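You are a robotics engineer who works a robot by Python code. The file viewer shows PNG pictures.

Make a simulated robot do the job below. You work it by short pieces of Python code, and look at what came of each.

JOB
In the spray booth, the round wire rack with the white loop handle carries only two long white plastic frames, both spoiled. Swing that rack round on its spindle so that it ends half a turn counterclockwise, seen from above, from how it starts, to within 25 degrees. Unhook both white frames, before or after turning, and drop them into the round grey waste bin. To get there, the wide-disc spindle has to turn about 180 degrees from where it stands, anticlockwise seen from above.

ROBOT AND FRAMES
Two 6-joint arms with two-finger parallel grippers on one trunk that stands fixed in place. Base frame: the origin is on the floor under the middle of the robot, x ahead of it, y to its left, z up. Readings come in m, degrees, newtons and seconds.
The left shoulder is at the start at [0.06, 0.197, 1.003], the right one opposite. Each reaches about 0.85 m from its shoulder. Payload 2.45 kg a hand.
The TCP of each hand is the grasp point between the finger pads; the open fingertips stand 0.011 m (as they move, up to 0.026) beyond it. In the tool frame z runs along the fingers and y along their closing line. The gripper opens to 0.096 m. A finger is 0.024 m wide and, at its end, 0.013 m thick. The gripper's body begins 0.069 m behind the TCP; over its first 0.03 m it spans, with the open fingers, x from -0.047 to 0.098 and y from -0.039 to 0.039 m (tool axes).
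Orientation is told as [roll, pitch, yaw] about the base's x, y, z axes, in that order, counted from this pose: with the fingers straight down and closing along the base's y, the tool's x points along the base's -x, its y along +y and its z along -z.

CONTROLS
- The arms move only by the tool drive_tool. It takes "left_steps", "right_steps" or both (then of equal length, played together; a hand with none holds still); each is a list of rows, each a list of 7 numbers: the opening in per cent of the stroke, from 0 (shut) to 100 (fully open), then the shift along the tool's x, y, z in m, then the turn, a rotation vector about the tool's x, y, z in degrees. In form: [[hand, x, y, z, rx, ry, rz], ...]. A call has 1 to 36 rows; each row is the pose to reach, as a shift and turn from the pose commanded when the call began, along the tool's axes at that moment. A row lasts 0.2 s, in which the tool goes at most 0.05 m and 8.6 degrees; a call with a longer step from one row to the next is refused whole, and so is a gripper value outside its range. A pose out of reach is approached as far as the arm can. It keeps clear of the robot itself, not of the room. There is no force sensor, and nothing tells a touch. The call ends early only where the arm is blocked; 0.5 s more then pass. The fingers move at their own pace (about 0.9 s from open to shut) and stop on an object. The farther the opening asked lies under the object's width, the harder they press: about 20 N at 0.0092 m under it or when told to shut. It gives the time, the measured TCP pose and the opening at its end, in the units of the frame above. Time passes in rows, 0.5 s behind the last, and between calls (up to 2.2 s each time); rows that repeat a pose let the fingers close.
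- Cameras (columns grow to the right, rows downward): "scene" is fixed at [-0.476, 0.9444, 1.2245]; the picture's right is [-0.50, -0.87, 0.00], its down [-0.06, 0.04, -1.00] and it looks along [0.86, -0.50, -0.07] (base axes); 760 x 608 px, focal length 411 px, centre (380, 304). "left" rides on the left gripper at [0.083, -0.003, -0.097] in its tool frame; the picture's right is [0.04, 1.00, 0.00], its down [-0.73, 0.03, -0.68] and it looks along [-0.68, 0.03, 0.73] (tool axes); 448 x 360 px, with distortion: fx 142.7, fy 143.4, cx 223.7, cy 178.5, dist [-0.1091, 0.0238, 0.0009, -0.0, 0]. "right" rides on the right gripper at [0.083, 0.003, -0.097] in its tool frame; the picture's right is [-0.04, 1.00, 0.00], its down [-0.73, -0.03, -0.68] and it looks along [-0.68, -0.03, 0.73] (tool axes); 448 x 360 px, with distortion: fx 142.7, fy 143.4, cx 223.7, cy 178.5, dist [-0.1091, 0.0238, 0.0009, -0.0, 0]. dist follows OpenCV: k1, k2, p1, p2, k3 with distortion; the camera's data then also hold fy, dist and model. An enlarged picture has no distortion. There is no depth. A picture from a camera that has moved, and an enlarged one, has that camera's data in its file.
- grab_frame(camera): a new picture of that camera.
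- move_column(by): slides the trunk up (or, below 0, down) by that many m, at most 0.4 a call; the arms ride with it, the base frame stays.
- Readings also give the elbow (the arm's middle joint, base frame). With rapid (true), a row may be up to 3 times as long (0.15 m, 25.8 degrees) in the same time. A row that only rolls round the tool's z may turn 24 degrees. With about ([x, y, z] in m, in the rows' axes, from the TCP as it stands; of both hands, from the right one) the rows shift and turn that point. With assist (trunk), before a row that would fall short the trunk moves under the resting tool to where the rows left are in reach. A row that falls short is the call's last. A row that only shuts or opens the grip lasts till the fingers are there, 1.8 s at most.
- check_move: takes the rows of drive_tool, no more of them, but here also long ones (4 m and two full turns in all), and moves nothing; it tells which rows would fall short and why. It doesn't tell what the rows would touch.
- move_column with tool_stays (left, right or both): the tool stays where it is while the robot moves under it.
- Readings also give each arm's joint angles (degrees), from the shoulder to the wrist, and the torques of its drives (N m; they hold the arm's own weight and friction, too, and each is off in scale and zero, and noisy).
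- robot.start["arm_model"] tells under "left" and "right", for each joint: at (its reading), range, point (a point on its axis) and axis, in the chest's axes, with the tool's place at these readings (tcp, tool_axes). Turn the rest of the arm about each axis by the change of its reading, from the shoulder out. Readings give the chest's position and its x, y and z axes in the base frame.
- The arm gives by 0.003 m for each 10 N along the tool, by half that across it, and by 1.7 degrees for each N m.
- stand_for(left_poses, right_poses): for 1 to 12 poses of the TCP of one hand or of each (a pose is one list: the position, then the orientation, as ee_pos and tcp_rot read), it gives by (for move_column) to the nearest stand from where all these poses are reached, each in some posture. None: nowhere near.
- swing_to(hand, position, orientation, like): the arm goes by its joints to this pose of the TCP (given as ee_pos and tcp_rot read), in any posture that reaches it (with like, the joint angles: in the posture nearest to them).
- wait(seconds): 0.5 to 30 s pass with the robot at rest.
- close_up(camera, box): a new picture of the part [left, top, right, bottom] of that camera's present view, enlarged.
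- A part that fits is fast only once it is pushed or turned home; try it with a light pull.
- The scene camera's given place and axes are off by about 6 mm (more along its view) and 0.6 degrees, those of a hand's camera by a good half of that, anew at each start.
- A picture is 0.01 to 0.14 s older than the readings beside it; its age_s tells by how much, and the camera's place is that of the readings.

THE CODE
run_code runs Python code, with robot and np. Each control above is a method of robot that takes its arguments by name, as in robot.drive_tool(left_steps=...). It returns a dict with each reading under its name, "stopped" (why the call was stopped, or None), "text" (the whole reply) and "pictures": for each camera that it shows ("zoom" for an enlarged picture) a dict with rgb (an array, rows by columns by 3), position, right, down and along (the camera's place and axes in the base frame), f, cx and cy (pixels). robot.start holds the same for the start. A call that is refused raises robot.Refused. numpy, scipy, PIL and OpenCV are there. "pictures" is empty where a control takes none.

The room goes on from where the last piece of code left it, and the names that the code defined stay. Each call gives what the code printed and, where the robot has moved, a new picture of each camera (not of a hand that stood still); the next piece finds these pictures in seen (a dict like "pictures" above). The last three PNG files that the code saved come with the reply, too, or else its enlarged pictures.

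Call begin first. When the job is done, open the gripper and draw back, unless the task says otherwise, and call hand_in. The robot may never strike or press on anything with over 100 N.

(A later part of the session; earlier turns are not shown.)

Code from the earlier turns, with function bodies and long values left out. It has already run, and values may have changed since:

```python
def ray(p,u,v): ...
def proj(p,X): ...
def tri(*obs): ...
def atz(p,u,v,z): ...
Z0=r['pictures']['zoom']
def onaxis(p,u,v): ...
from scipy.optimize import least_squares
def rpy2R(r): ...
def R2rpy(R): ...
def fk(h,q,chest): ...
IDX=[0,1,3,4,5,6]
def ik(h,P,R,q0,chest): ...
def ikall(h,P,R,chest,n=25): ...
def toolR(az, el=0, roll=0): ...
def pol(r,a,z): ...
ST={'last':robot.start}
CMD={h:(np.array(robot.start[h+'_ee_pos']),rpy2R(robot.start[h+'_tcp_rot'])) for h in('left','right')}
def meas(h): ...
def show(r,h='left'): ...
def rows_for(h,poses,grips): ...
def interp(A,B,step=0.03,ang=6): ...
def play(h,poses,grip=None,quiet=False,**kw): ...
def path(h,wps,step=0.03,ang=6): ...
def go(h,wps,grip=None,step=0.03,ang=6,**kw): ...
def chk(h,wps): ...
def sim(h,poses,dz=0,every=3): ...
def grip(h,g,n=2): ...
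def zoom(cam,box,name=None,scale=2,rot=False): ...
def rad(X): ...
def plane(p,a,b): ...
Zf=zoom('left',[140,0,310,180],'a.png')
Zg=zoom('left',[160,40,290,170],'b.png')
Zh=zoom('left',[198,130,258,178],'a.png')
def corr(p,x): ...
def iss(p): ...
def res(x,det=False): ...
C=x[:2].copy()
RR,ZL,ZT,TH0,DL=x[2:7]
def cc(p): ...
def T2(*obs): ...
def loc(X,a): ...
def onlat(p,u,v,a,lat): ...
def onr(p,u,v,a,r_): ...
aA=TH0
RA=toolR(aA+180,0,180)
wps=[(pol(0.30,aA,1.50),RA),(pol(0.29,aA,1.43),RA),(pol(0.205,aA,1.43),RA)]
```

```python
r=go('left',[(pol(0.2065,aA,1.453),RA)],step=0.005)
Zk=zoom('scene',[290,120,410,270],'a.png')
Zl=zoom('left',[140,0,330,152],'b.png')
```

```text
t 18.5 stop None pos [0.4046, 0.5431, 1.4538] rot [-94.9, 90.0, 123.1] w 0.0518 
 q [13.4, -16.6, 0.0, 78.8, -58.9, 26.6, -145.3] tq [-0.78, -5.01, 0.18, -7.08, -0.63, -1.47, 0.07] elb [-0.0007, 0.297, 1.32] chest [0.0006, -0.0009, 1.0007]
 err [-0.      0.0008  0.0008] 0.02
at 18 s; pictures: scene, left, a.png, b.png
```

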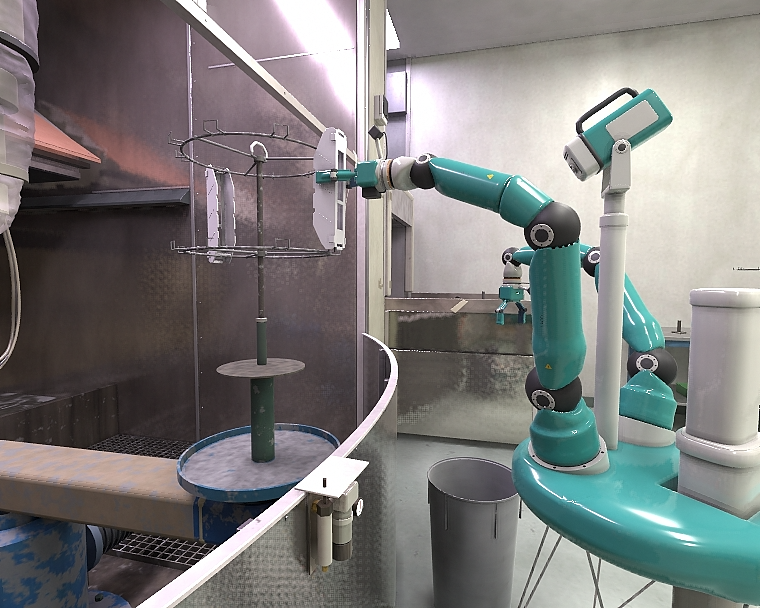

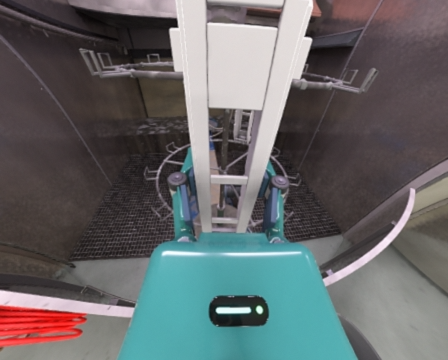

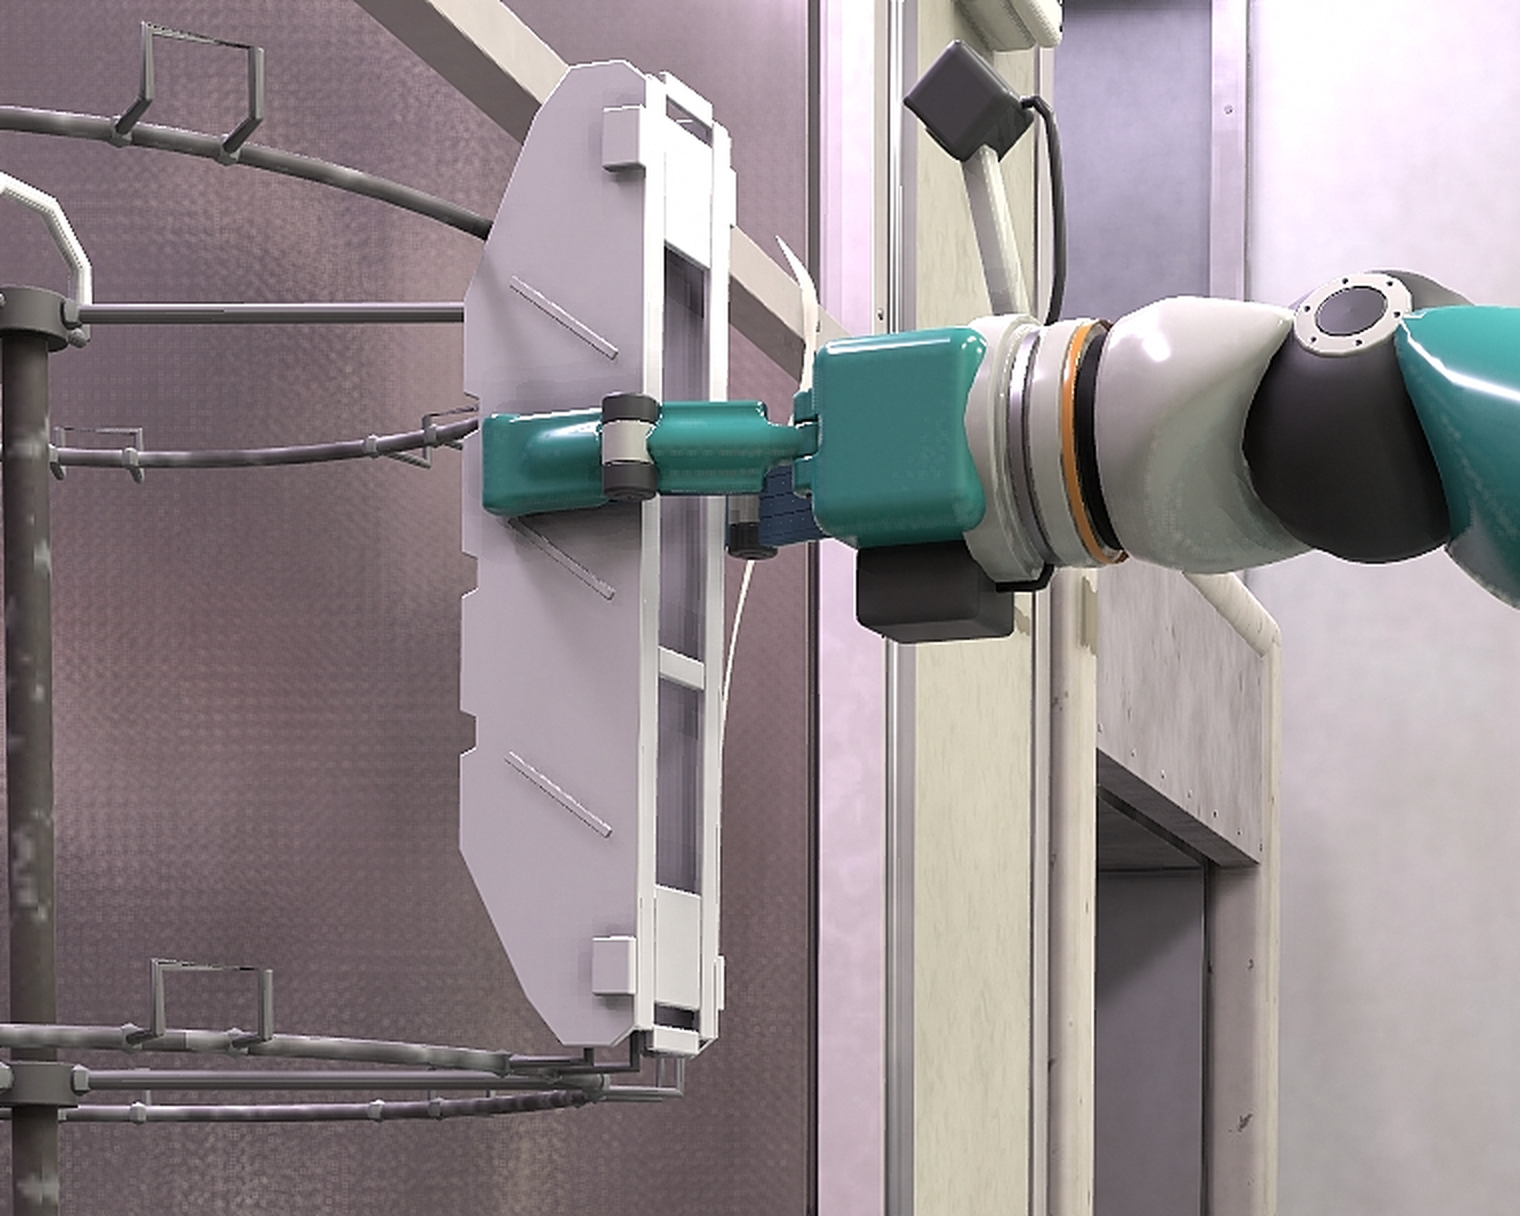

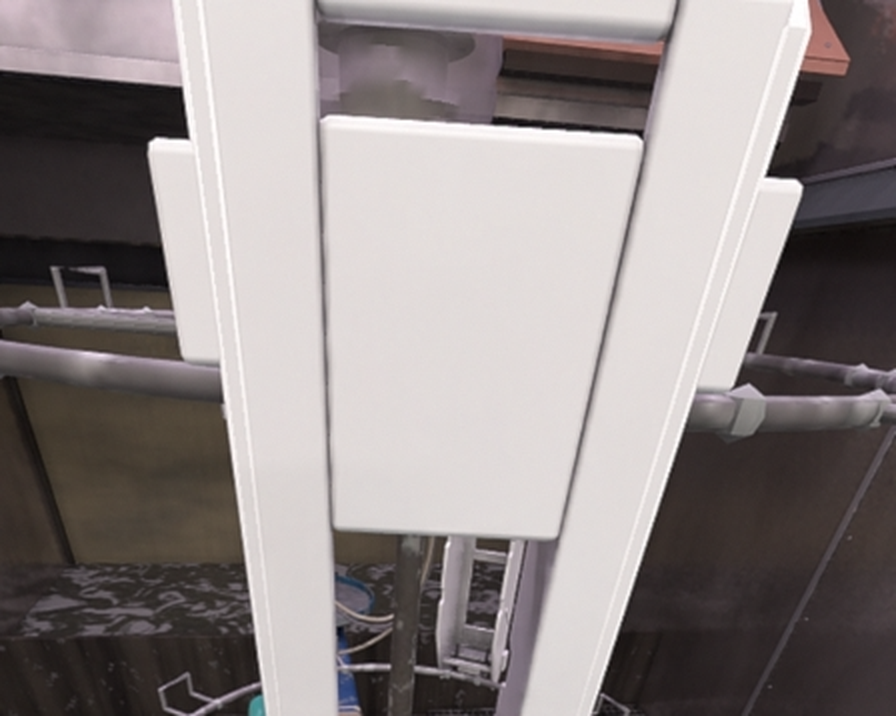

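```python
r=go('left',[(pol(0.222,aA,1.453),RA)],step=0.004)
Zk=zoom('scene',[290,120,410,270],'a.png')
```

```text
t 19.5 stop None pos [0.3914, 0.5325, 1.4542] rot [-119.9, 89.9, 98.3] w 0.0518 
 q [11.2, -19.1, 0.0, 81.3, -62.0, 28.3, -143.0] tq [-1.15, -4.06, 0.36, -7.01, -0.65, -1.29, 0.02] elb [-0.0132, 0.2977, 1.3187] chest [0.0005, -0.001, 1.0007]
 err [-0.001  -0.0003  0.0012] 0.24
at 20 s; pictures: scene, left, a.png
```

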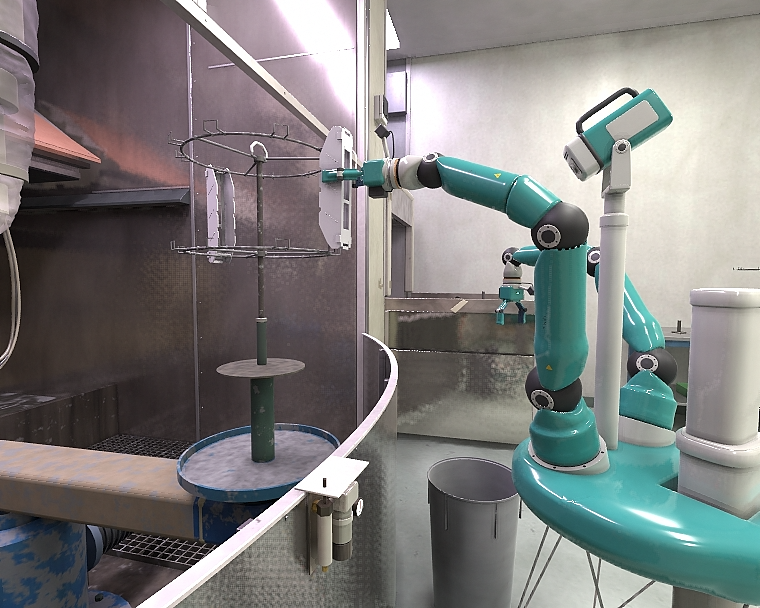

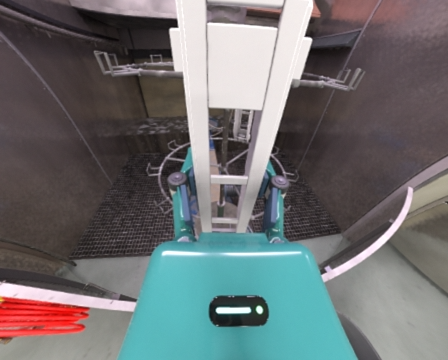

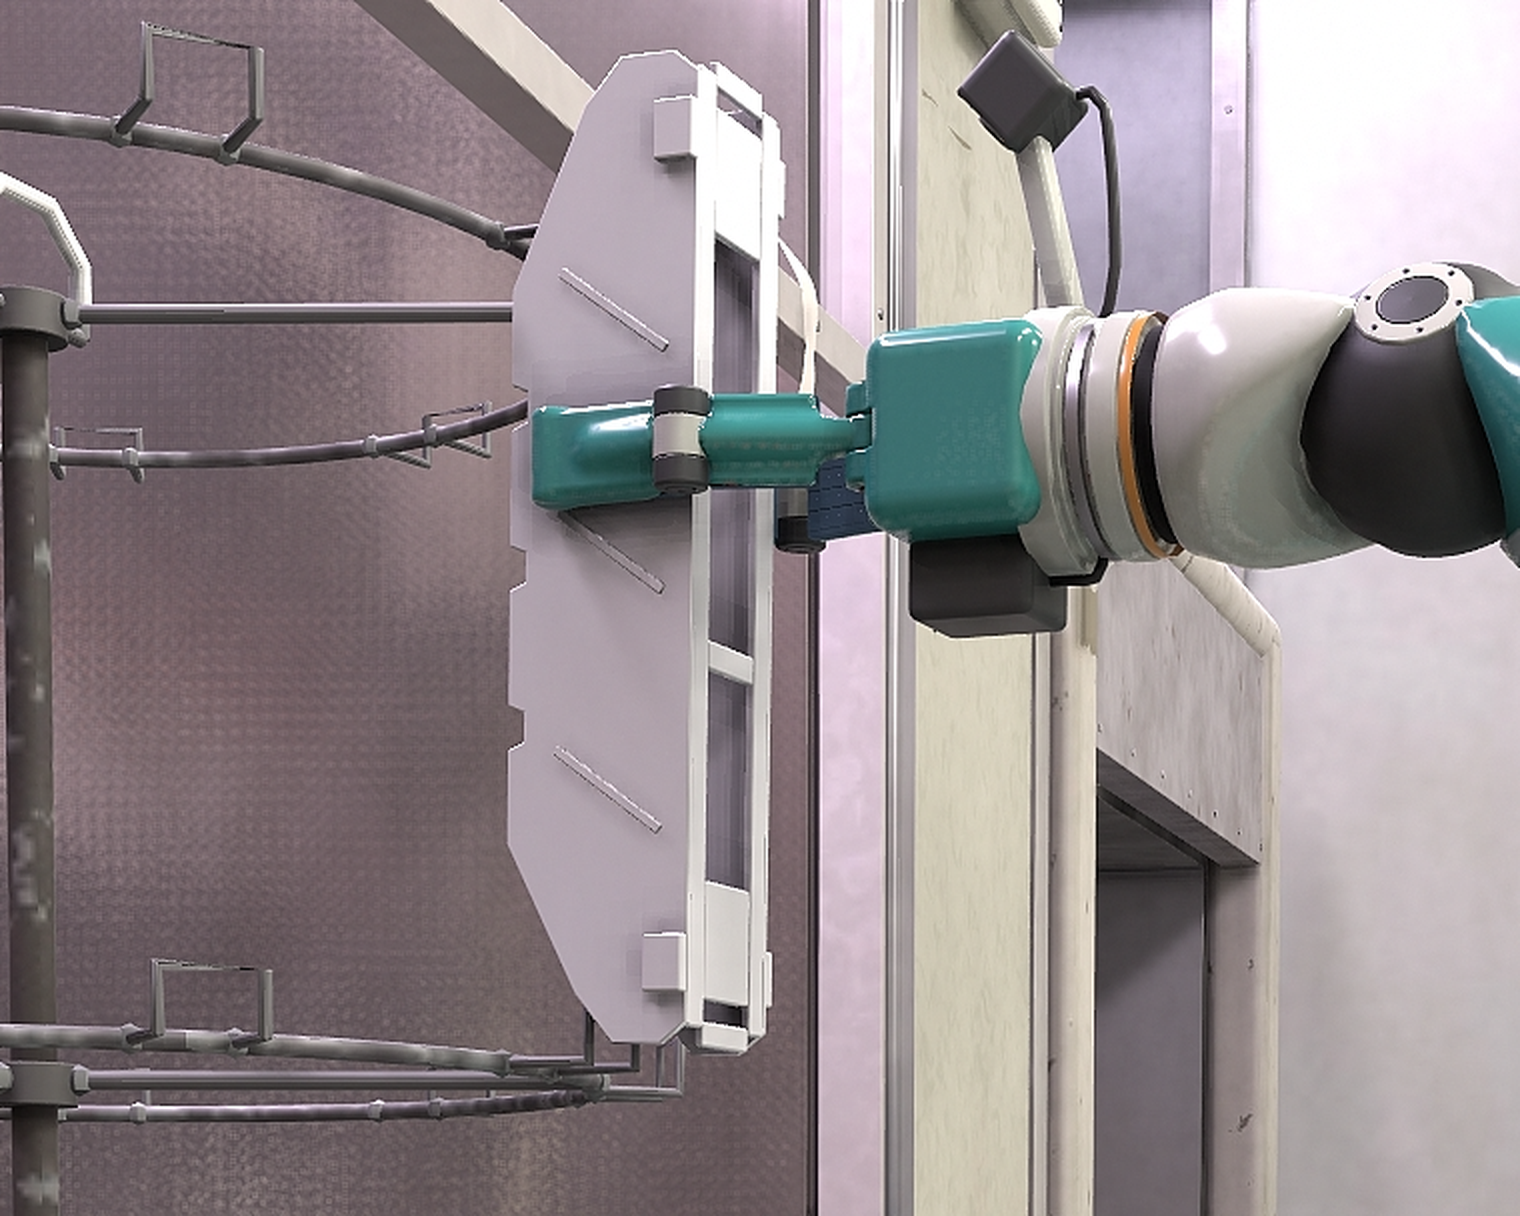

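```python
r=go('left',[(pol(0.25,aA,1.453),RA)],step=0.007,quiet=True)
r=go('left',[(pol(0.32,aA,1.44),RA)],step=0.02)
Zbs=zoom('scene',[410,440,540,544],'a.png')
Zbr=zoom('right',[196,44,296,144],'b.png')
```

```text
t 22.2 stop None pos [0.3132, 0.4711, 1.4399] rot [-95.1, 90.0, 123.2] w 0.0518 
 q [-14.9, -33.7, 0.0, 96.7, -83.5, 50.2, -131.1] tq [0.74, 2.56, 0.32, -5.99, -1.23, -1.17, 0.05] elb [-0.092, 0.3381, 1.2714] chest [0.0007, -0.001, 1.0007]
 err [-0.002  -0.0014 -0.0001] 0.32
at 22 s; pictures: scene, left, a.png, b.png
```

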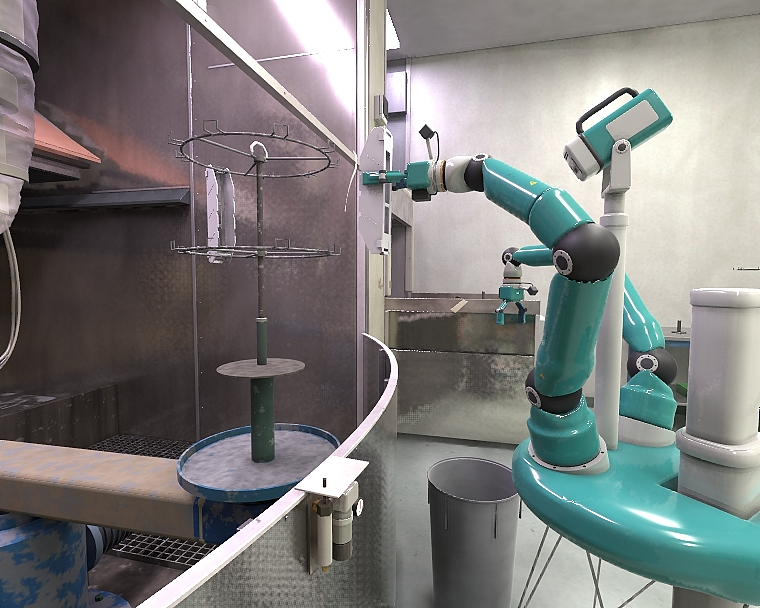

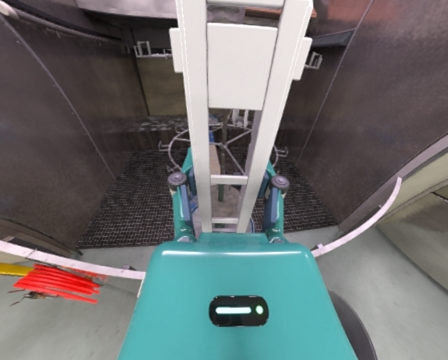

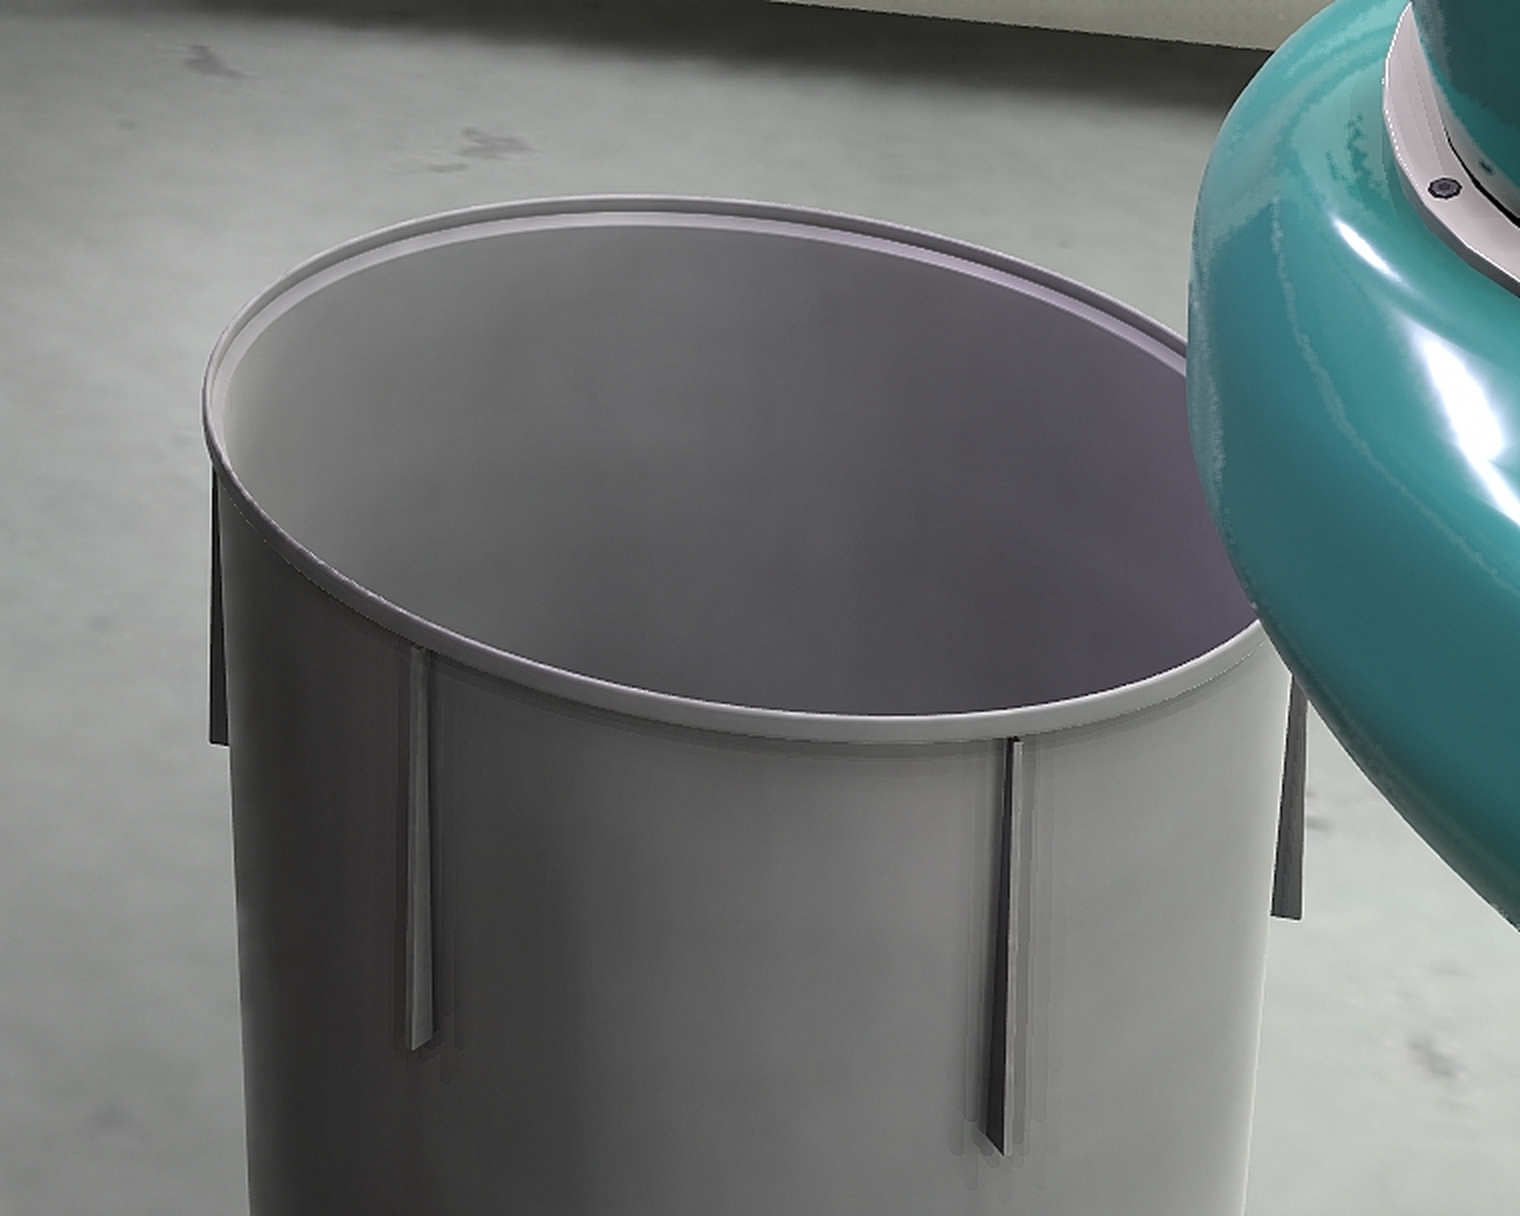

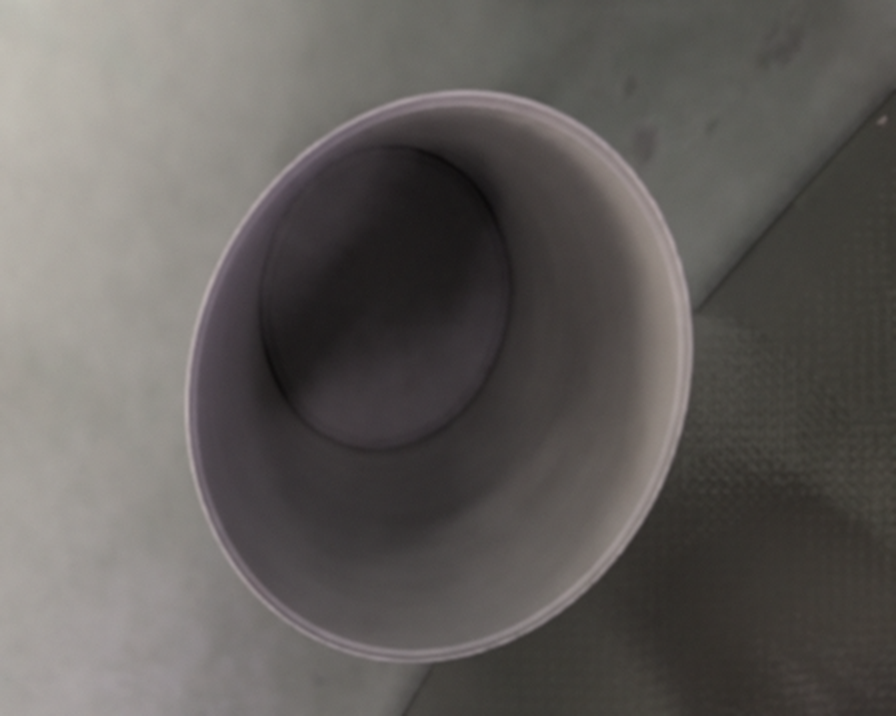

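```python
obs=[(cc(Zbs),[(207,400),(300,268),(620,198),(950,242),(1180,340),(1240,632),(900,718),(560,672),(300,552)]),
     (Zbr,[(470,93),(620,160),(690,340),(640,520),(420,659),(260,595),(188,410),(270,190)])]
def rs(x):
    o=[]
    for p,uv in obs:
        for u,v in uv:
            X=atz(p,u/2,v/2,x[2]);o.append(np.linalg.norm(X[:2]-x[:2])-x[3])
    return o
s=least_squares(rs,[.59,-.09,.48,.15]);BIN=s.x;print(BIN,np.round(s.fun,3))
ch=np.array(ST['last']['chest position'])
for dz in (0,-0.15,-0.3):
  for az in (-30,0):
    for el,z in ((0,0.72),(-30,0.72),(-45,0.70)):
        print(dz,az,el,[ (q.round(0),fk('left',q,ch+[0,0,dz])[2][3].round(2)) for q in ikall('left',np.r_[BIN[:2],z],toolR(az,el,180),ch+[0,0,dz],8)])
```

```text
[ 0.6025 -0.1032  0.5054  0.1666] [ 0.002  0.001  0.001  0.     0.    -0.002 -0.001  0.     0.002  0.
 -0.001 -0.001 -0.002 -0.002 -0.001  0.001  0.001]
0 -30 0 [(array([-13.,  91.,   0.,  91., -15., -82., 162.]), array([0.39, 0.11, 0.99]))]
0 -30 -30 [(array([-19.,  76.,   0.,  98.,   2., -46., 158.]), array([0.37, 0.11, 1.09]))]
0 -30 -45 [(array([-21.,  75.,   0.,  91.,  19., -25., 144.]), array([0.37, 0.1 , 1.1 ])), (array([ -21.,   74.,    0.,   91., -161.,   25.,  -36.]), array([0.37, 0.1 , 1.1 ]))]
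0 0 0 [(array([ -30.,   98.,    0.,   80., -150.,   89.,  -21.]), array([0.34, 0.01, 0.98])), (array([-30.,  98.,   0.,  80.,  30., -89., 159.]), array([0.34, 0.01, 0.98]))]
0 0 -30 [(array([ -32.,   82.,    0.,   89., -133.,   56.,  -30.]), array([0.34, 0.03, 1.08])), (array([-32.,  82.,   0.,  89.,  47., -56., 150.]), array([0.34, 0.03, 1.08]))]
0 0 -45 [(array([ -31.,   80.,    0.,   84., -116.,   39.,  -47.]), array([0.35, 0.04, 1.08])), (array([-31.,  80.,   0.,  84.,  64., -39., 133.]), array([0.35, 0.04, 1.08]))]
-0.15 -30 0 [(array([-21.,  68.,   0., 109.,  -8., -77., 163.]), array([0.36, 0.12, 0.98]))]
-0.15 -30 -30 [(array([-26.,  54.,   0., 107.,  12., -33., 153.]), array([0.32, 0.13, 1.05]))]
-0.15 -30 -45 [(array([-27.,  55.,   0.,  98.,  52., -15., 115.]), array([0.32, 0.13, 1.05])), (array([ -27.,   55.,    0.,   98., -128.,   15.,  -65.]), array([0.32, 0.13, 1.05]))]
-0.15 0 0 [(array([ -36.,   75.,    0.,   99., -143.,   85.,  -24.]), array([0.33, 0.03, 0.97])), (array([-36.,  75.,   0.,  99.,  36., -85., 156.]), array([0.33, 0.03, 0.97]))]
-0.15 0 -30 [(array([ -38.,   61.,    0.,   98., -119.,   50.,  -43.]), array([0.3 , 0.06, 1.04])), (array([-38.,  61.,   0.,  98.,  61., -50., 137.]), array([0.3 , 0.06, 1.04]))]
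-0.15 0 -45 [(array([-36.,  61.,   0.,  90., -95.,  38., -68.]), array([0.31, 0.07, 1.04])), (array([-36.,  61.,   0.,  90.,  85., -38., 112.]), array([0.31, 0.07, 1.04]))]
-0.3 -30 0 [(array([-28.,  46.,   0., 114.,  -1., -60., 163.]), array([0.29, 0.15, 0.94]))]
-0.3 -30 -30 [(array([-32.,  37.,   0., 102.,  48., -15., 120.]), array([0.26, 0.16, 0.97])), (array([ -32.,   37.,    0.,  102., -132.,   15.,  -60.]), array([0.26, 0.16, 0.97]))]
-0.3 -30 -45 [(array([-33.,  41.,   0.,  91., 131., -20.,  39.]), array([0.27, 0.15, 0.96])), (array([ -33.,   41.,    0.,   91.,  -49.,   20., -141.]), array([0.27, 0.15, 0.96]))]
-0.3 0 0 [(array([ -42.,   54.,    0.,  104., -136.,   74.,  -35.]), array([0.28, 0.07, 0.93])), (array([-42.,  54.,   0., 104.,  44., -74., 145.]), array([0.28, 0.07, 0.93]))]
-0.3 0 -30 [(array([-43.,  46.,   0.,  93., -96.,  46., -71.]), array([0.25, 0.1 , 0.96])), (array([-43.,  46.,   0.,  93.,  84., -46., 109.]), array([0.25, 0.1 , 0.96]))]
-0.3 0 -45 [(array([-41.,  47.,   0.,  83., -68.,  44., -98.]), array([0.26, 0.1 , 0.95])), (array([-41.,  47.,   0.,  83., 112., -44.,  82.]), array([0.26, 0.1 , 0.95]))]
at 22 s; pictures: none, as the robot has not moved
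```

```python
r=go('right',[(np.array([0.45,-0.42,1.12]),rpy2R([15,0,0]))],step=0.04)
DROP=[(np.array([0.40,0.36,1.33]),toolR(30,-5,180)),(np.array([0.52,0.15,1.12]),toolR(15,-15,180)),(np.array([0.60,-0.04,0.90]),toolR(5,-22,180)),(np.array([0.615,-0.10,0.72]),toolR(0,-25,180)),(np.array([0.615,-0.10,0.63]),toolR(0,-25,180))]
sim('left',path('left',DROP),every=3);chk('left',DROP)
```

```text
t 24.3 stop None pos [0.4487, -0.4199, 1.1219] rot [14.9, 0.1, 0.1] w 0.096 
 q [20.8, 20.5, 0.0, 54.3, -5.0, 103.4, -22.1] tq [-4.76, -13.37, -0.63, -5.39, 0.35, 0.1, -0.01] elb [0.1985, -0.3504, 1.2677] chest [0.0005, -0.0009, 1.0007]
 err [-0.0013  0.0001  0.0019] 0.17
0 [0.329 0.454 1.422] [ -17.  -33.    0.  101.  -86.   51. -126.] 0.0 elb [-0.09  0.34  1.27]
3 [0.372 0.397 1.367] [ -23.  -31.    0.  112.  -93.   54. -112.] 0.0 elb [-0.07  0.35  1.27]
6 [0.411 0.341 1.311] [-26. -25.   0. 121. -99.  56. -98.] 0.0 elb [-0.04  0.35  1.28]
9 [0.444 0.284 1.254] [ -29.  -18.    0.  128. -103.   57.  -85.] 0.0 elb [-0.    0.34  1.3 ]
12 [0.476 0.226 1.196] [ -30.   -8.    0.  131. -109.   58.  -71.] 0.0 elb [0.05 0.32 1.32]
15 [0.509 0.169 1.139] [ -31.    5.    0.  132. -115.   58.  -59.] 0.0 elb [0.11 0.28 1.32]
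18 [0.535 0.115 1.08 ] [ -32.   17.    0.  130. -120.   60.  -48.] 0.0 elb [0.17 0.23 1.32]
21 [0.556 0.064 1.02 ] [ -33.   30.    0.  126. -123.   62.  -40.] 0.0 elb [0.23 0.19 1.29]
24 [0.578 0.012 0.96 ] [ -34.   43.    0.  119. -126.   62.  -36.] 0.0 elb [0.27 0.14 1.26]
27 [ 0.6  -0.04  0.9 ] [ -35.   56.    0.  109. -127.   61.  -34.] 0.0 elb [0.3  0.09 1.21]
30 [ 0.606 -0.066  0.823] [ -33.   68.    0.  102. -132.   62.  -30.] 0.0 elb [0.33 0.06 1.15]
33 [ 0.613 -0.091  0.746] [ -32.   80.    0.   92. -136.   61.  -28.] 0.0 elb [0.35 0.04 1.08]
36 [ 0.615 -0.1    0.66 ] [ -29.   94.    0.   79. -140.   61.  -27.] 0.0 elb [0.35 0.03 1.  ]
37 [ 0.615 -0.1    0.63 ] [ -27.   99.    0.   74. -141.   61.  -27.] 0.0 elb [0.35 0.03 0.97]
left hand would fall short: row 4, 5 (row 4: the arm would meet the robot's body; short by 0.139 m and 4.0 degrees; no clear posture reaches the last pose from here; it does with the tool turned by [-6.0, 0.0, -14.0] degrees about the base axes; with assist the robot looks for a place from which the rows are in reach)
at 24 s; pictures: scene, right, left
```

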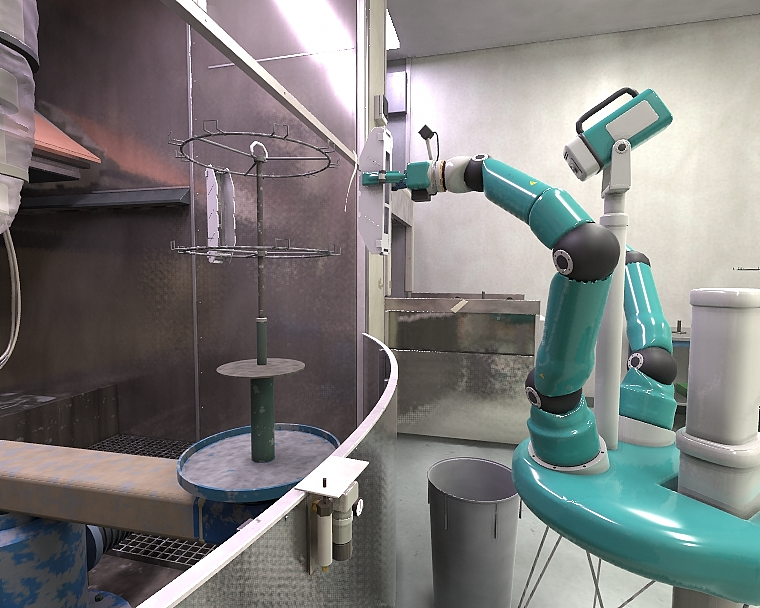

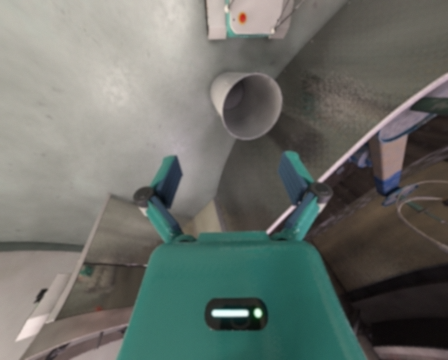

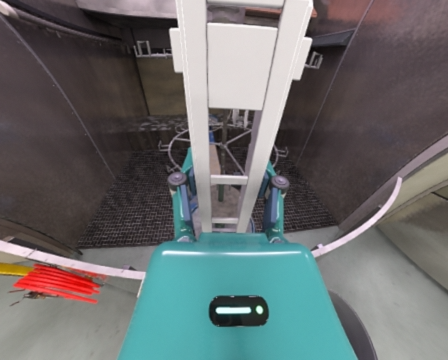

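```python
DROP=[(np.array([0.40,0.36,1.33]),toolR(30,-5,180)),(np.array([0.52,0.15,1.14]),toolR(15,-15,180)),(np.array([0.615,-0.095,0.93]),toolR(-8,-22,180))]
sim('left',path('left',DROP),every=5)
rr=robot.check_move(left_steps=rows_for('left',DROP,[0]*3));print(rr['text'])
if 'every row' in rr['text']: r=go('left',DROP,step=0.03)
```

```text
0 [0.329 0.454 1.422] [ -17.  -33.    0.  101.  -86.   51. -126.] 0.0 elb [-0.09  0.34  1.27]
5 [0.4  0.36 1.33] [ -25.  -27.    0.  118.  -97.   55. -103.] 0.0 elb [-0.05  0.35  1.28]
10 [0.455 0.265 1.244] [ -30.  -15.    0.  128. -104.   58.  -82.] 0.0 elb [0.01 0.34 1.31]
15 [0.509 0.169 1.157] [ -32.    3.    0.  129. -111.   58.  -63.] 0.0 elb [0.1  0.28 1.32]
20 [0.552 0.068 1.07 ] [ -34.   22.    0.  126. -121.   57.  -48.] 0.0 elb [0.19 0.21 1.31]
25 [ 0.591 -0.034  0.982] [ -35.   42.    0.  115. -131.   54.  -40.] 0.0 elb [0.26 0.14 1.26]
28 [ 0.615 -0.095  0.93 ] [ -35.   54.    0.  104. -135.   49.  -39.] 0.0 elb [0.3  0.1  1.22]
every row is in reach
t 30.6 stop None pos [0.6146, -0.0948, 0.9305] rot [0.4, 68.0, 172.3] w 0.0518 
 q [-35.8, 53.4, 0.0, 104.1, -134.5, 49.5, -38.9] tq [-4.85, -16.98, 0.16, -5.34, -1.04, 1.16, 0.1] elb [0.2941, 0.0986, 1.2234] chest [0.0009, -0.001, 1.0007]
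 err [-0.0004  0.0002  0.0005] 0.17
at 31 s; pictures: scene, left
```

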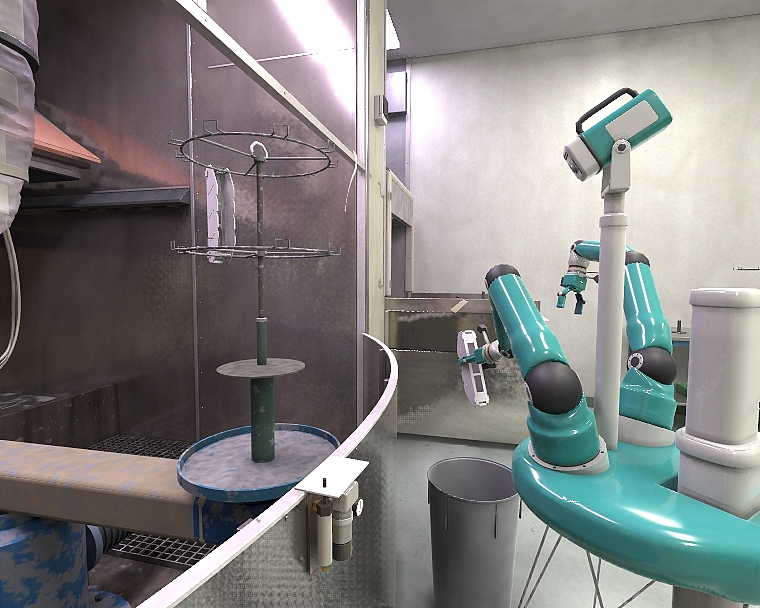

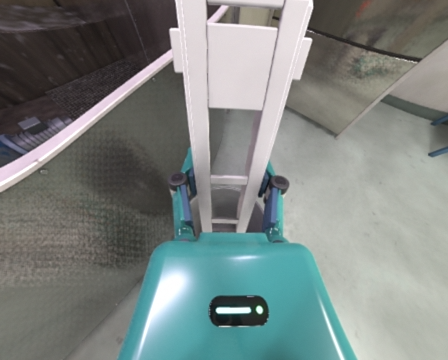

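```python
def column(by):
    c0=np.array(ST['last']['chest position'])
    r=robot.move_column(by=by);ST['last']=r
    d=np.array(r['chest position'])-c0
    for h in CMD: CMD[h]=(CMD[h][0]+[0,0,d[2]],CMD[h][1])
    show(r);print(CMD['left'][0]-meas('left')[0]);return r
r=column(-0.30)
Zq=zoom('right',[170,30,330,190],'b.png')
```

```text
t 34.9 stop None pos [0.6147, -0.0949, 0.631] rot [0.4, 67.9, 172.2] w 0.0518 
 q [-35.6, 53.5, 0.0, 104.2, -134.9, 49.5, -38.6] tq [-5.29, -16.42, 0.34, -6.14, -1.09, 1.32, 0.09] elb [0.2974, 0.0948, 0.9288] chest [-0.0007, -0.0, 0.7032]
[ 0.0003 -0.0001  0.0015]
at 35 s; pictures: scene, right, left, b.png
```

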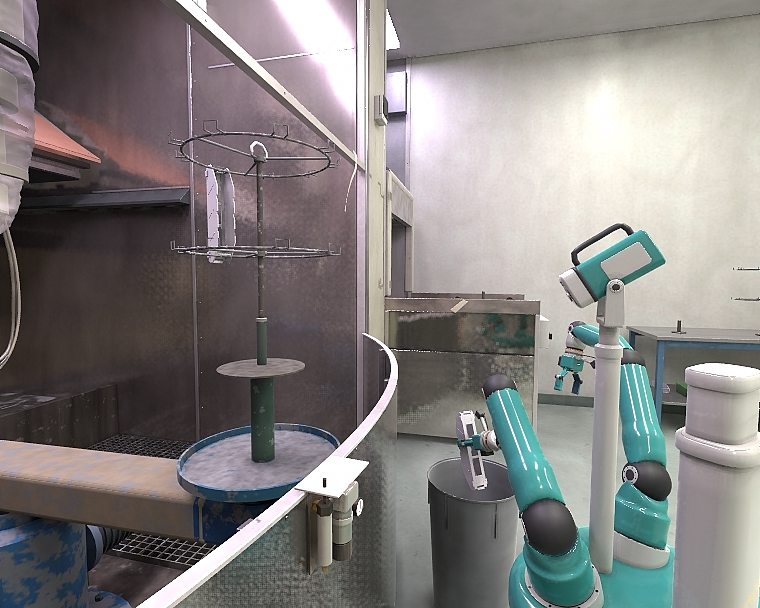

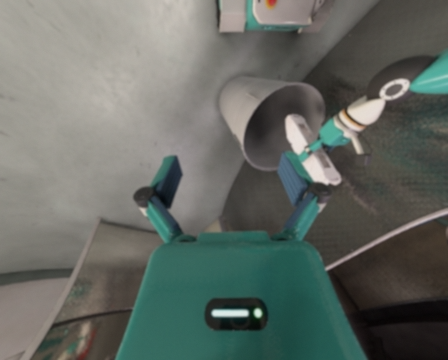

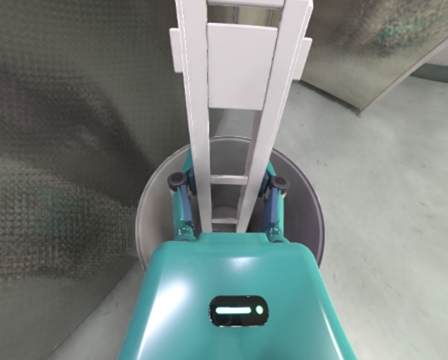

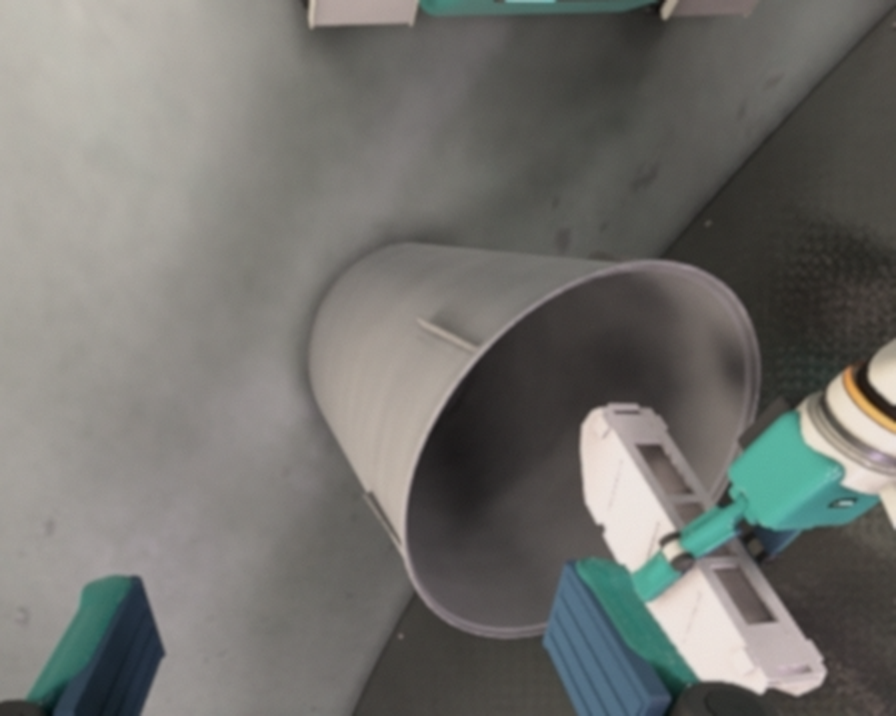

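```python
r=column(-0.05)
r=grip('left',100,5)
```

```text
t 36.1 stop None pos [0.6136, -0.0952, 0.5811] rot [0.4, 67.9, 172.3] w 0.0518 
 q [-35.7, 53.4, 0.0, 104.3, -134.7, 49.5, -38.7] tq [-4.88, -16.71, 0.52, -5.89, -1.17, 1.32, 0.14] elb [0.2957, 0.0943, 0.8725] chest [0.0001, -0.0004, 0.6535]
[0.0014 0.0002 0.0017]
t 37.6 stop None pos [0.6138, -0.0947, 0.5809] rot [0.4, 67.7, 172.3] w 0.0959 
 q [-35.6, 53.4, 0.0, 104.3, -134.8, 49.4, -38.7] tq [-5.27, -15.98, 0.22, -5.4, -0.96, 1.09, 0.1] elb [0.2937, 0.0979, 0.8715] chest [-0.0, -0.0003, 0.6534]
 err [-0.0012  0.0003 -0.0019] 0.34
at 38 s; pictures: scene, right, left
```

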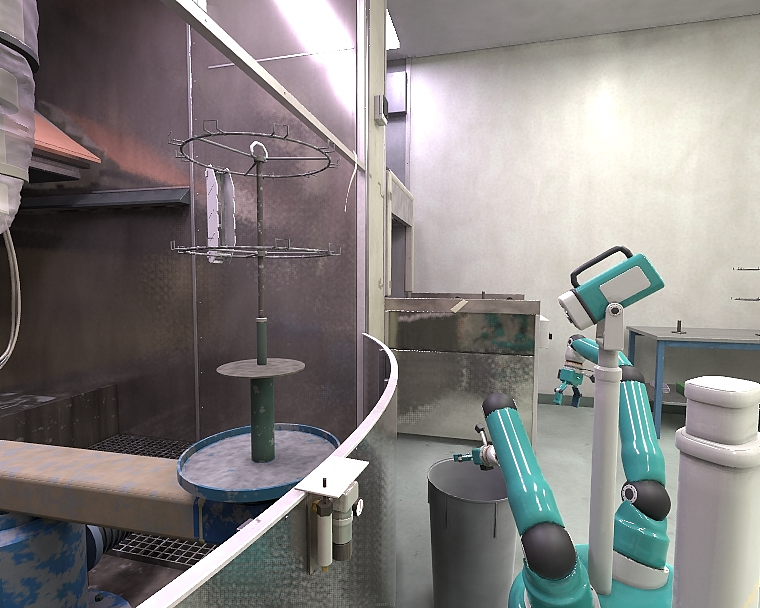

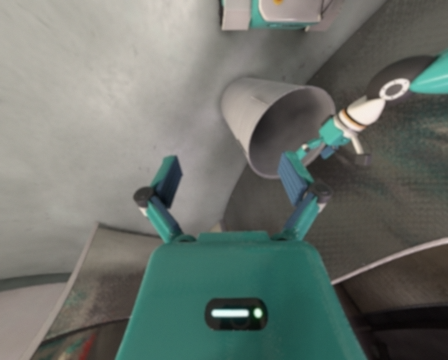

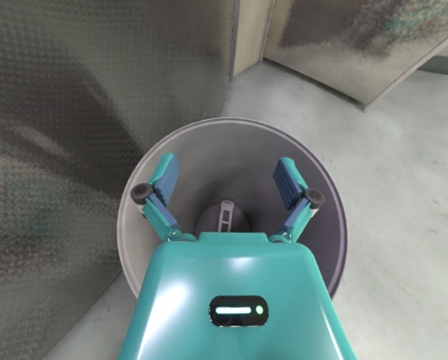

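```python
r=column(0.347)
def arc(a0,a1,r_,z,el,roll,st=3):
    n=int(np.ceil(abs(a1-a0)/st));return [(pol(r_,a,z),toolR(a+180,el,roll)) for a in np.linspace(a0,a1,n+1)[1:]]
ch=np.array(ST['last']['chest position'])
for dz in (0,-0.1):
  for el in (0,-20):
    for roll in (90,-90):
      print(dz,el,roll)
      qs=ikall('left',pol(RR,-142,ZL),toolR(38,el,roll),ch+[0,0,dz],8)
      qs=[q for q in qs if q[5]>0] or qs
      for sg in (-1,1):
        q=qs[0];out=[]
        for a in np.arange(-142,-142+sg*51,sg*5):
            q,e=ik('left',pol(RR,a,ZL),toolR(a+180,el,roll),q,ch+[0,0,dz])
            if (a+142)%20==0 or abs(a+142)==50: out.append((int(a),q[IDX].round(0).astype(int).tolist(),round(float(e),2)))
        print('   ',out)
```

```text
t 42.4 stop None pos [0.6145, -0.0963, 0.9281] rot [0.4, 68.0, 172.1] w 0.0959 
 q [-35.7, 53.4, 0.0, 104.2, -134.7, 49.4, -38.7] tq [-5.12, -16.65, 0.3, -5.12, -0.97, 1.07, 0.08] elb [0.2952, 0.0975, 1.22] chest [0.0018, 0.0002, 0.9994]
[0.0005 0.0013 0.0007]
0 0 90
    [(-142, [31, -16, 110, -161, 17, 55], 0.0), (-162, [61, -9, 95, -85, -43, -20], 0.0), (-182, [73, 14, 59, -95, -76, -2], 0.0), (-192, [74, 38, 13, -96, -87, 20], 0.04)]
    [(-142, [31, -16, 110, -161, 17, 55], 0.0), (-122, [6, -4, 105, -119, 57, 15], 0.0), (-102, [-2, 18, 81, -111, 83, 7], 0.0), (-92, [-3, 32, 59, -110, 91, 0], 0.0)]
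0 0 -90
    [(-142, [31, -16, 110, -161, 17, -125], 0.0), (-162, [57, -9, 86, -110, -40, -172], 0.18), (-182, [73, 18, 48, -100, -78, -172], 0.08), (-192, [74, 38, 13, -96, -87, -160], 0.04)]
    [(-142, [31, -16, 110, -161, 17, -125], 0.0), (-122, [6, -4, 105, -118, 57, -165], 0.0), (-102, [-2, 18, 81, -111, 83, -172], 0.01), (-92, [-2, 29, 67, -112, 91, -172], 0.09)]
0 -20 90
    [(-142, [26, -14, 93, -43, 24, -64], 0.0), (-162, [56, -7, 78, 47, 45, -155], 0.0), (-182, [69, 22, 28, 59, 84, -155], 0.0), (-192, [72, 32, 13, 65, 90, -155], 0.17)]
    [(-142, [26, -14, 93, -43, 24, -64], 0.0), (-122, [3, -2, 88, -84, 58, -17], 0.0), (-102, [-4, 20, 62, -89, 83, -12], 0.0), (-92, [-5, 40, 28, -91, 93, -22], 0.0)]
0 -20 -90
    [(-142, [26, -14, 93, -43, 24, 116], 0.0), (-162, [55, -7, 78, 47, 45, 25], 0.0), (-182, [69, 22, 28, 59, 84, 25], 0.0), (-192, [72, 32, 13, 65, 90, 25], 0.17)]
    [(-142, [26, -14, 93, -43, 24, 116], 0.0), (-122, [3, -2, 88, -84, 58, 163], 0.0), (-102, [-4, 20, 62, -89, 83, 168], 0.0), (-92, [-5, 40, 28, -91, 93, 157], 0.0)]
-0.1 0 90
    [(-142, [23, -15, 90, -78, 13, -31], 0.0), (-162, [56, -8, 74, 71, 42, -170], 0.0), (-182, [71, 27, 13, 76, 79, -149], 0.02), (-192, [72, 30, 13, 84, 80, -153], 0.21)]
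    [(-142, [23, -15, 90, -78, 13, -31], 0.0), (-122, [-1, -3, 85, -105, 56, -9], 0.0), (-102, [-7, 22, 56, -108, 81, -14], 0.0), (-92, [-7, 46, 13, -110, 83, -32], 0.02)]
-0.1 0 -90
    [(-142, [23, -15, 90, -78, 13, 149], 0.0), (-162, [56, -8, 74, 71, 42, 10], 0.0), (-182, [71, 27, 13, 76, 79, 31], 0.02), (-192, [72, 30, 13, 84, 80, 27], 0.21)]
    [(-142, [23, -15, 90, -78, 13, 149], 0.0), (-122, [-1, -3, 85, -105, 56, 171], 0.0), (-102, [-7, 22, 56, -108, 81, 166], 0.0), (-92, [-7, 46, 13, -110, 83, 148], 0.02)]
-0.1 -20 90
    [(-142, [17, -8, 66, -35, 45, -76], 0.0), (-162, [51, 1, 45, 30, 62, -131], 0.0), (-182, [67, 22, 13, 57, 83, -142], 0.2), (-192, [70, 25, 13, 66, 83, -149], 0.36)]
    [(-142, [17, -8, 66, -35, 45, -76], 0.0), (-122, [-4, 5, 60, -75, 68, -40], 0.0), (-102, [-9, 37, 13, -88, 86, -44], 0.04), (-92, [-9, 41, 13, -95, 87, -37], 0.19)]
-0.1 -20 -90
    [(-142, [17, -8, 66, -35, 45, 104], 0.0), (-162, [51, 1, 45, 30, 62, 49], 0.0), (-182, [67, 22, 13, 57, 83, 38], 0.19), (-192, [70, 25, 13, 66, 83, 31], 0.36)]
    [(-142, [17, -8, 66, -35, 45, 104], 0.0), (-122, [-4, 5, 60, -75, 68, 140], 0.0), (-102, [-9, 37, 13, -88, 86, 136], 0.04), (-92, [-9, 41, 13, -95, 87, 143], 0.2)]
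at 42 s; pictures: scene, right, left
```

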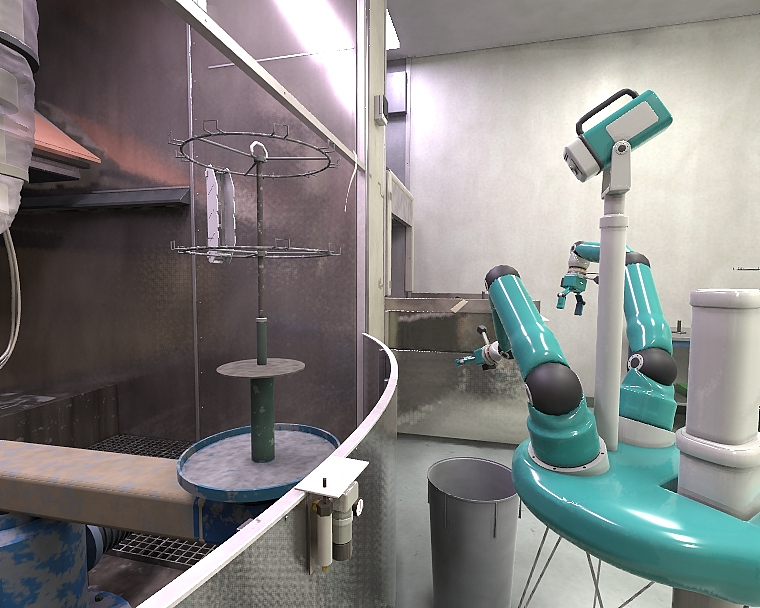

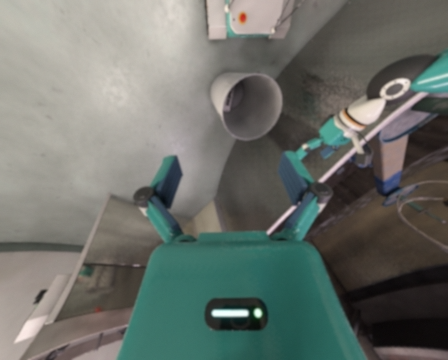

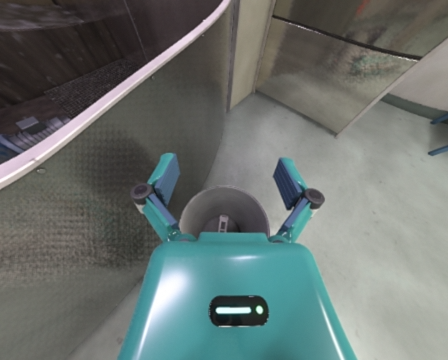

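```python
EL=-20
def ringpose(a,back=0,dz=0):
    R=toolR(a+180,EL,90);return (pol(RR,a,ZL+dz)-R[:,2]*back,R)
W=[(np.array([0.52,0.15,1.14]),toolR(15,-15,160)),(np.array([0.40,0.36,1.29]),toolR(35,-20,110)),ringpose(-142,0.10)]+[ringpose(a,0.10) for a in np.arange(-144,-163,-2)]
sim('left',path('left',W+[ringpose(-162,0)]),every=3)
rr=robot.check_move(left_steps=rows_for('left',W+[ringpose(-162,0)],[50]*(len(W)+1)));print(rr['text'])
```

```text
0 [ 0.607 -0.075  0.946] [ -36.   50.    0.  108. -134.   51.  -37.] 0.0 elb [0.29 0.11 1.23]
3 [ 0.583 -0.013  0.999] [ -35.   38.    0.  118. -130.   55.  -33.] 0.0 elb [0.25 0.15 1.27]
6 [0.56  0.048 1.052] [ -35.   26.    0.  125. -125.   57.  -33.] 0.0 elb [0.21 0.2  1.3 ]
9 [0.536 0.109 1.105] [ -34.   15.    0.  128. -118.   58.  -37.] 0.0 elb [0.16 0.24 1.32]
12 [0.508 0.171 1.155] [ -33.    3.    0.  129. -110.   58.  -39.] 0.0 elb [0.11 0.28 1.32]
15 [0.472 0.234 1.2  ] [ -32.   -8.    0.  128. -101.   60.  -37.] 0.0 elb [0.05 0.32 1.31]
18 [0.436 0.297 1.245] [-30. -17.   0. 123. -91.  62. -38.] 0.0 elb [0.01 0.34 1.3 ]
21 [0.4  0.36 1.29] [-27. -23.   0. 113. -81.  66. -40.] 0.0 elb [-0.03  0.35  1.29]
24 [0.378 0.432 1.306] [-10. -28.   0. 108. -73.  53. -44.] 0.0 elb [-0.06  0.32  1.29]
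27 [0.356 0.505 1.322] [ 14. -28.   0. 100. -50.  37. -58.] 0.0 elb [-0.06  0.28  1.3 ]
30 [0.34  0.528 1.322] [  34.  -28.    0.   97.   -4.   30. -104.] 0.0 elb [-0.04  0.24  1.32]
33 [0.327 0.552 1.322] [  55.  -25.    0.   92.   37.   41. -143.] 0.0 elb [-0.    0.22  1.33]
36 [0.316 0.578 1.322] [  69.  -20.    0.   85.   54.   56. -158.] 0.0 elb [0.03 0.24 1.33]
39 [0.357 0.601 1.305] [  62.  -13.    0.   81.   51.   52. -158.] 0.0 elb [0.04 0.28 1.33]
41 [0.402 0.616 1.288] [  56.   -7.    0.   78.   47.   45. -155.] 0.0 elb [0.06 0.31 1.32]
every row is in reach
at 42 s; pictures: scene
```

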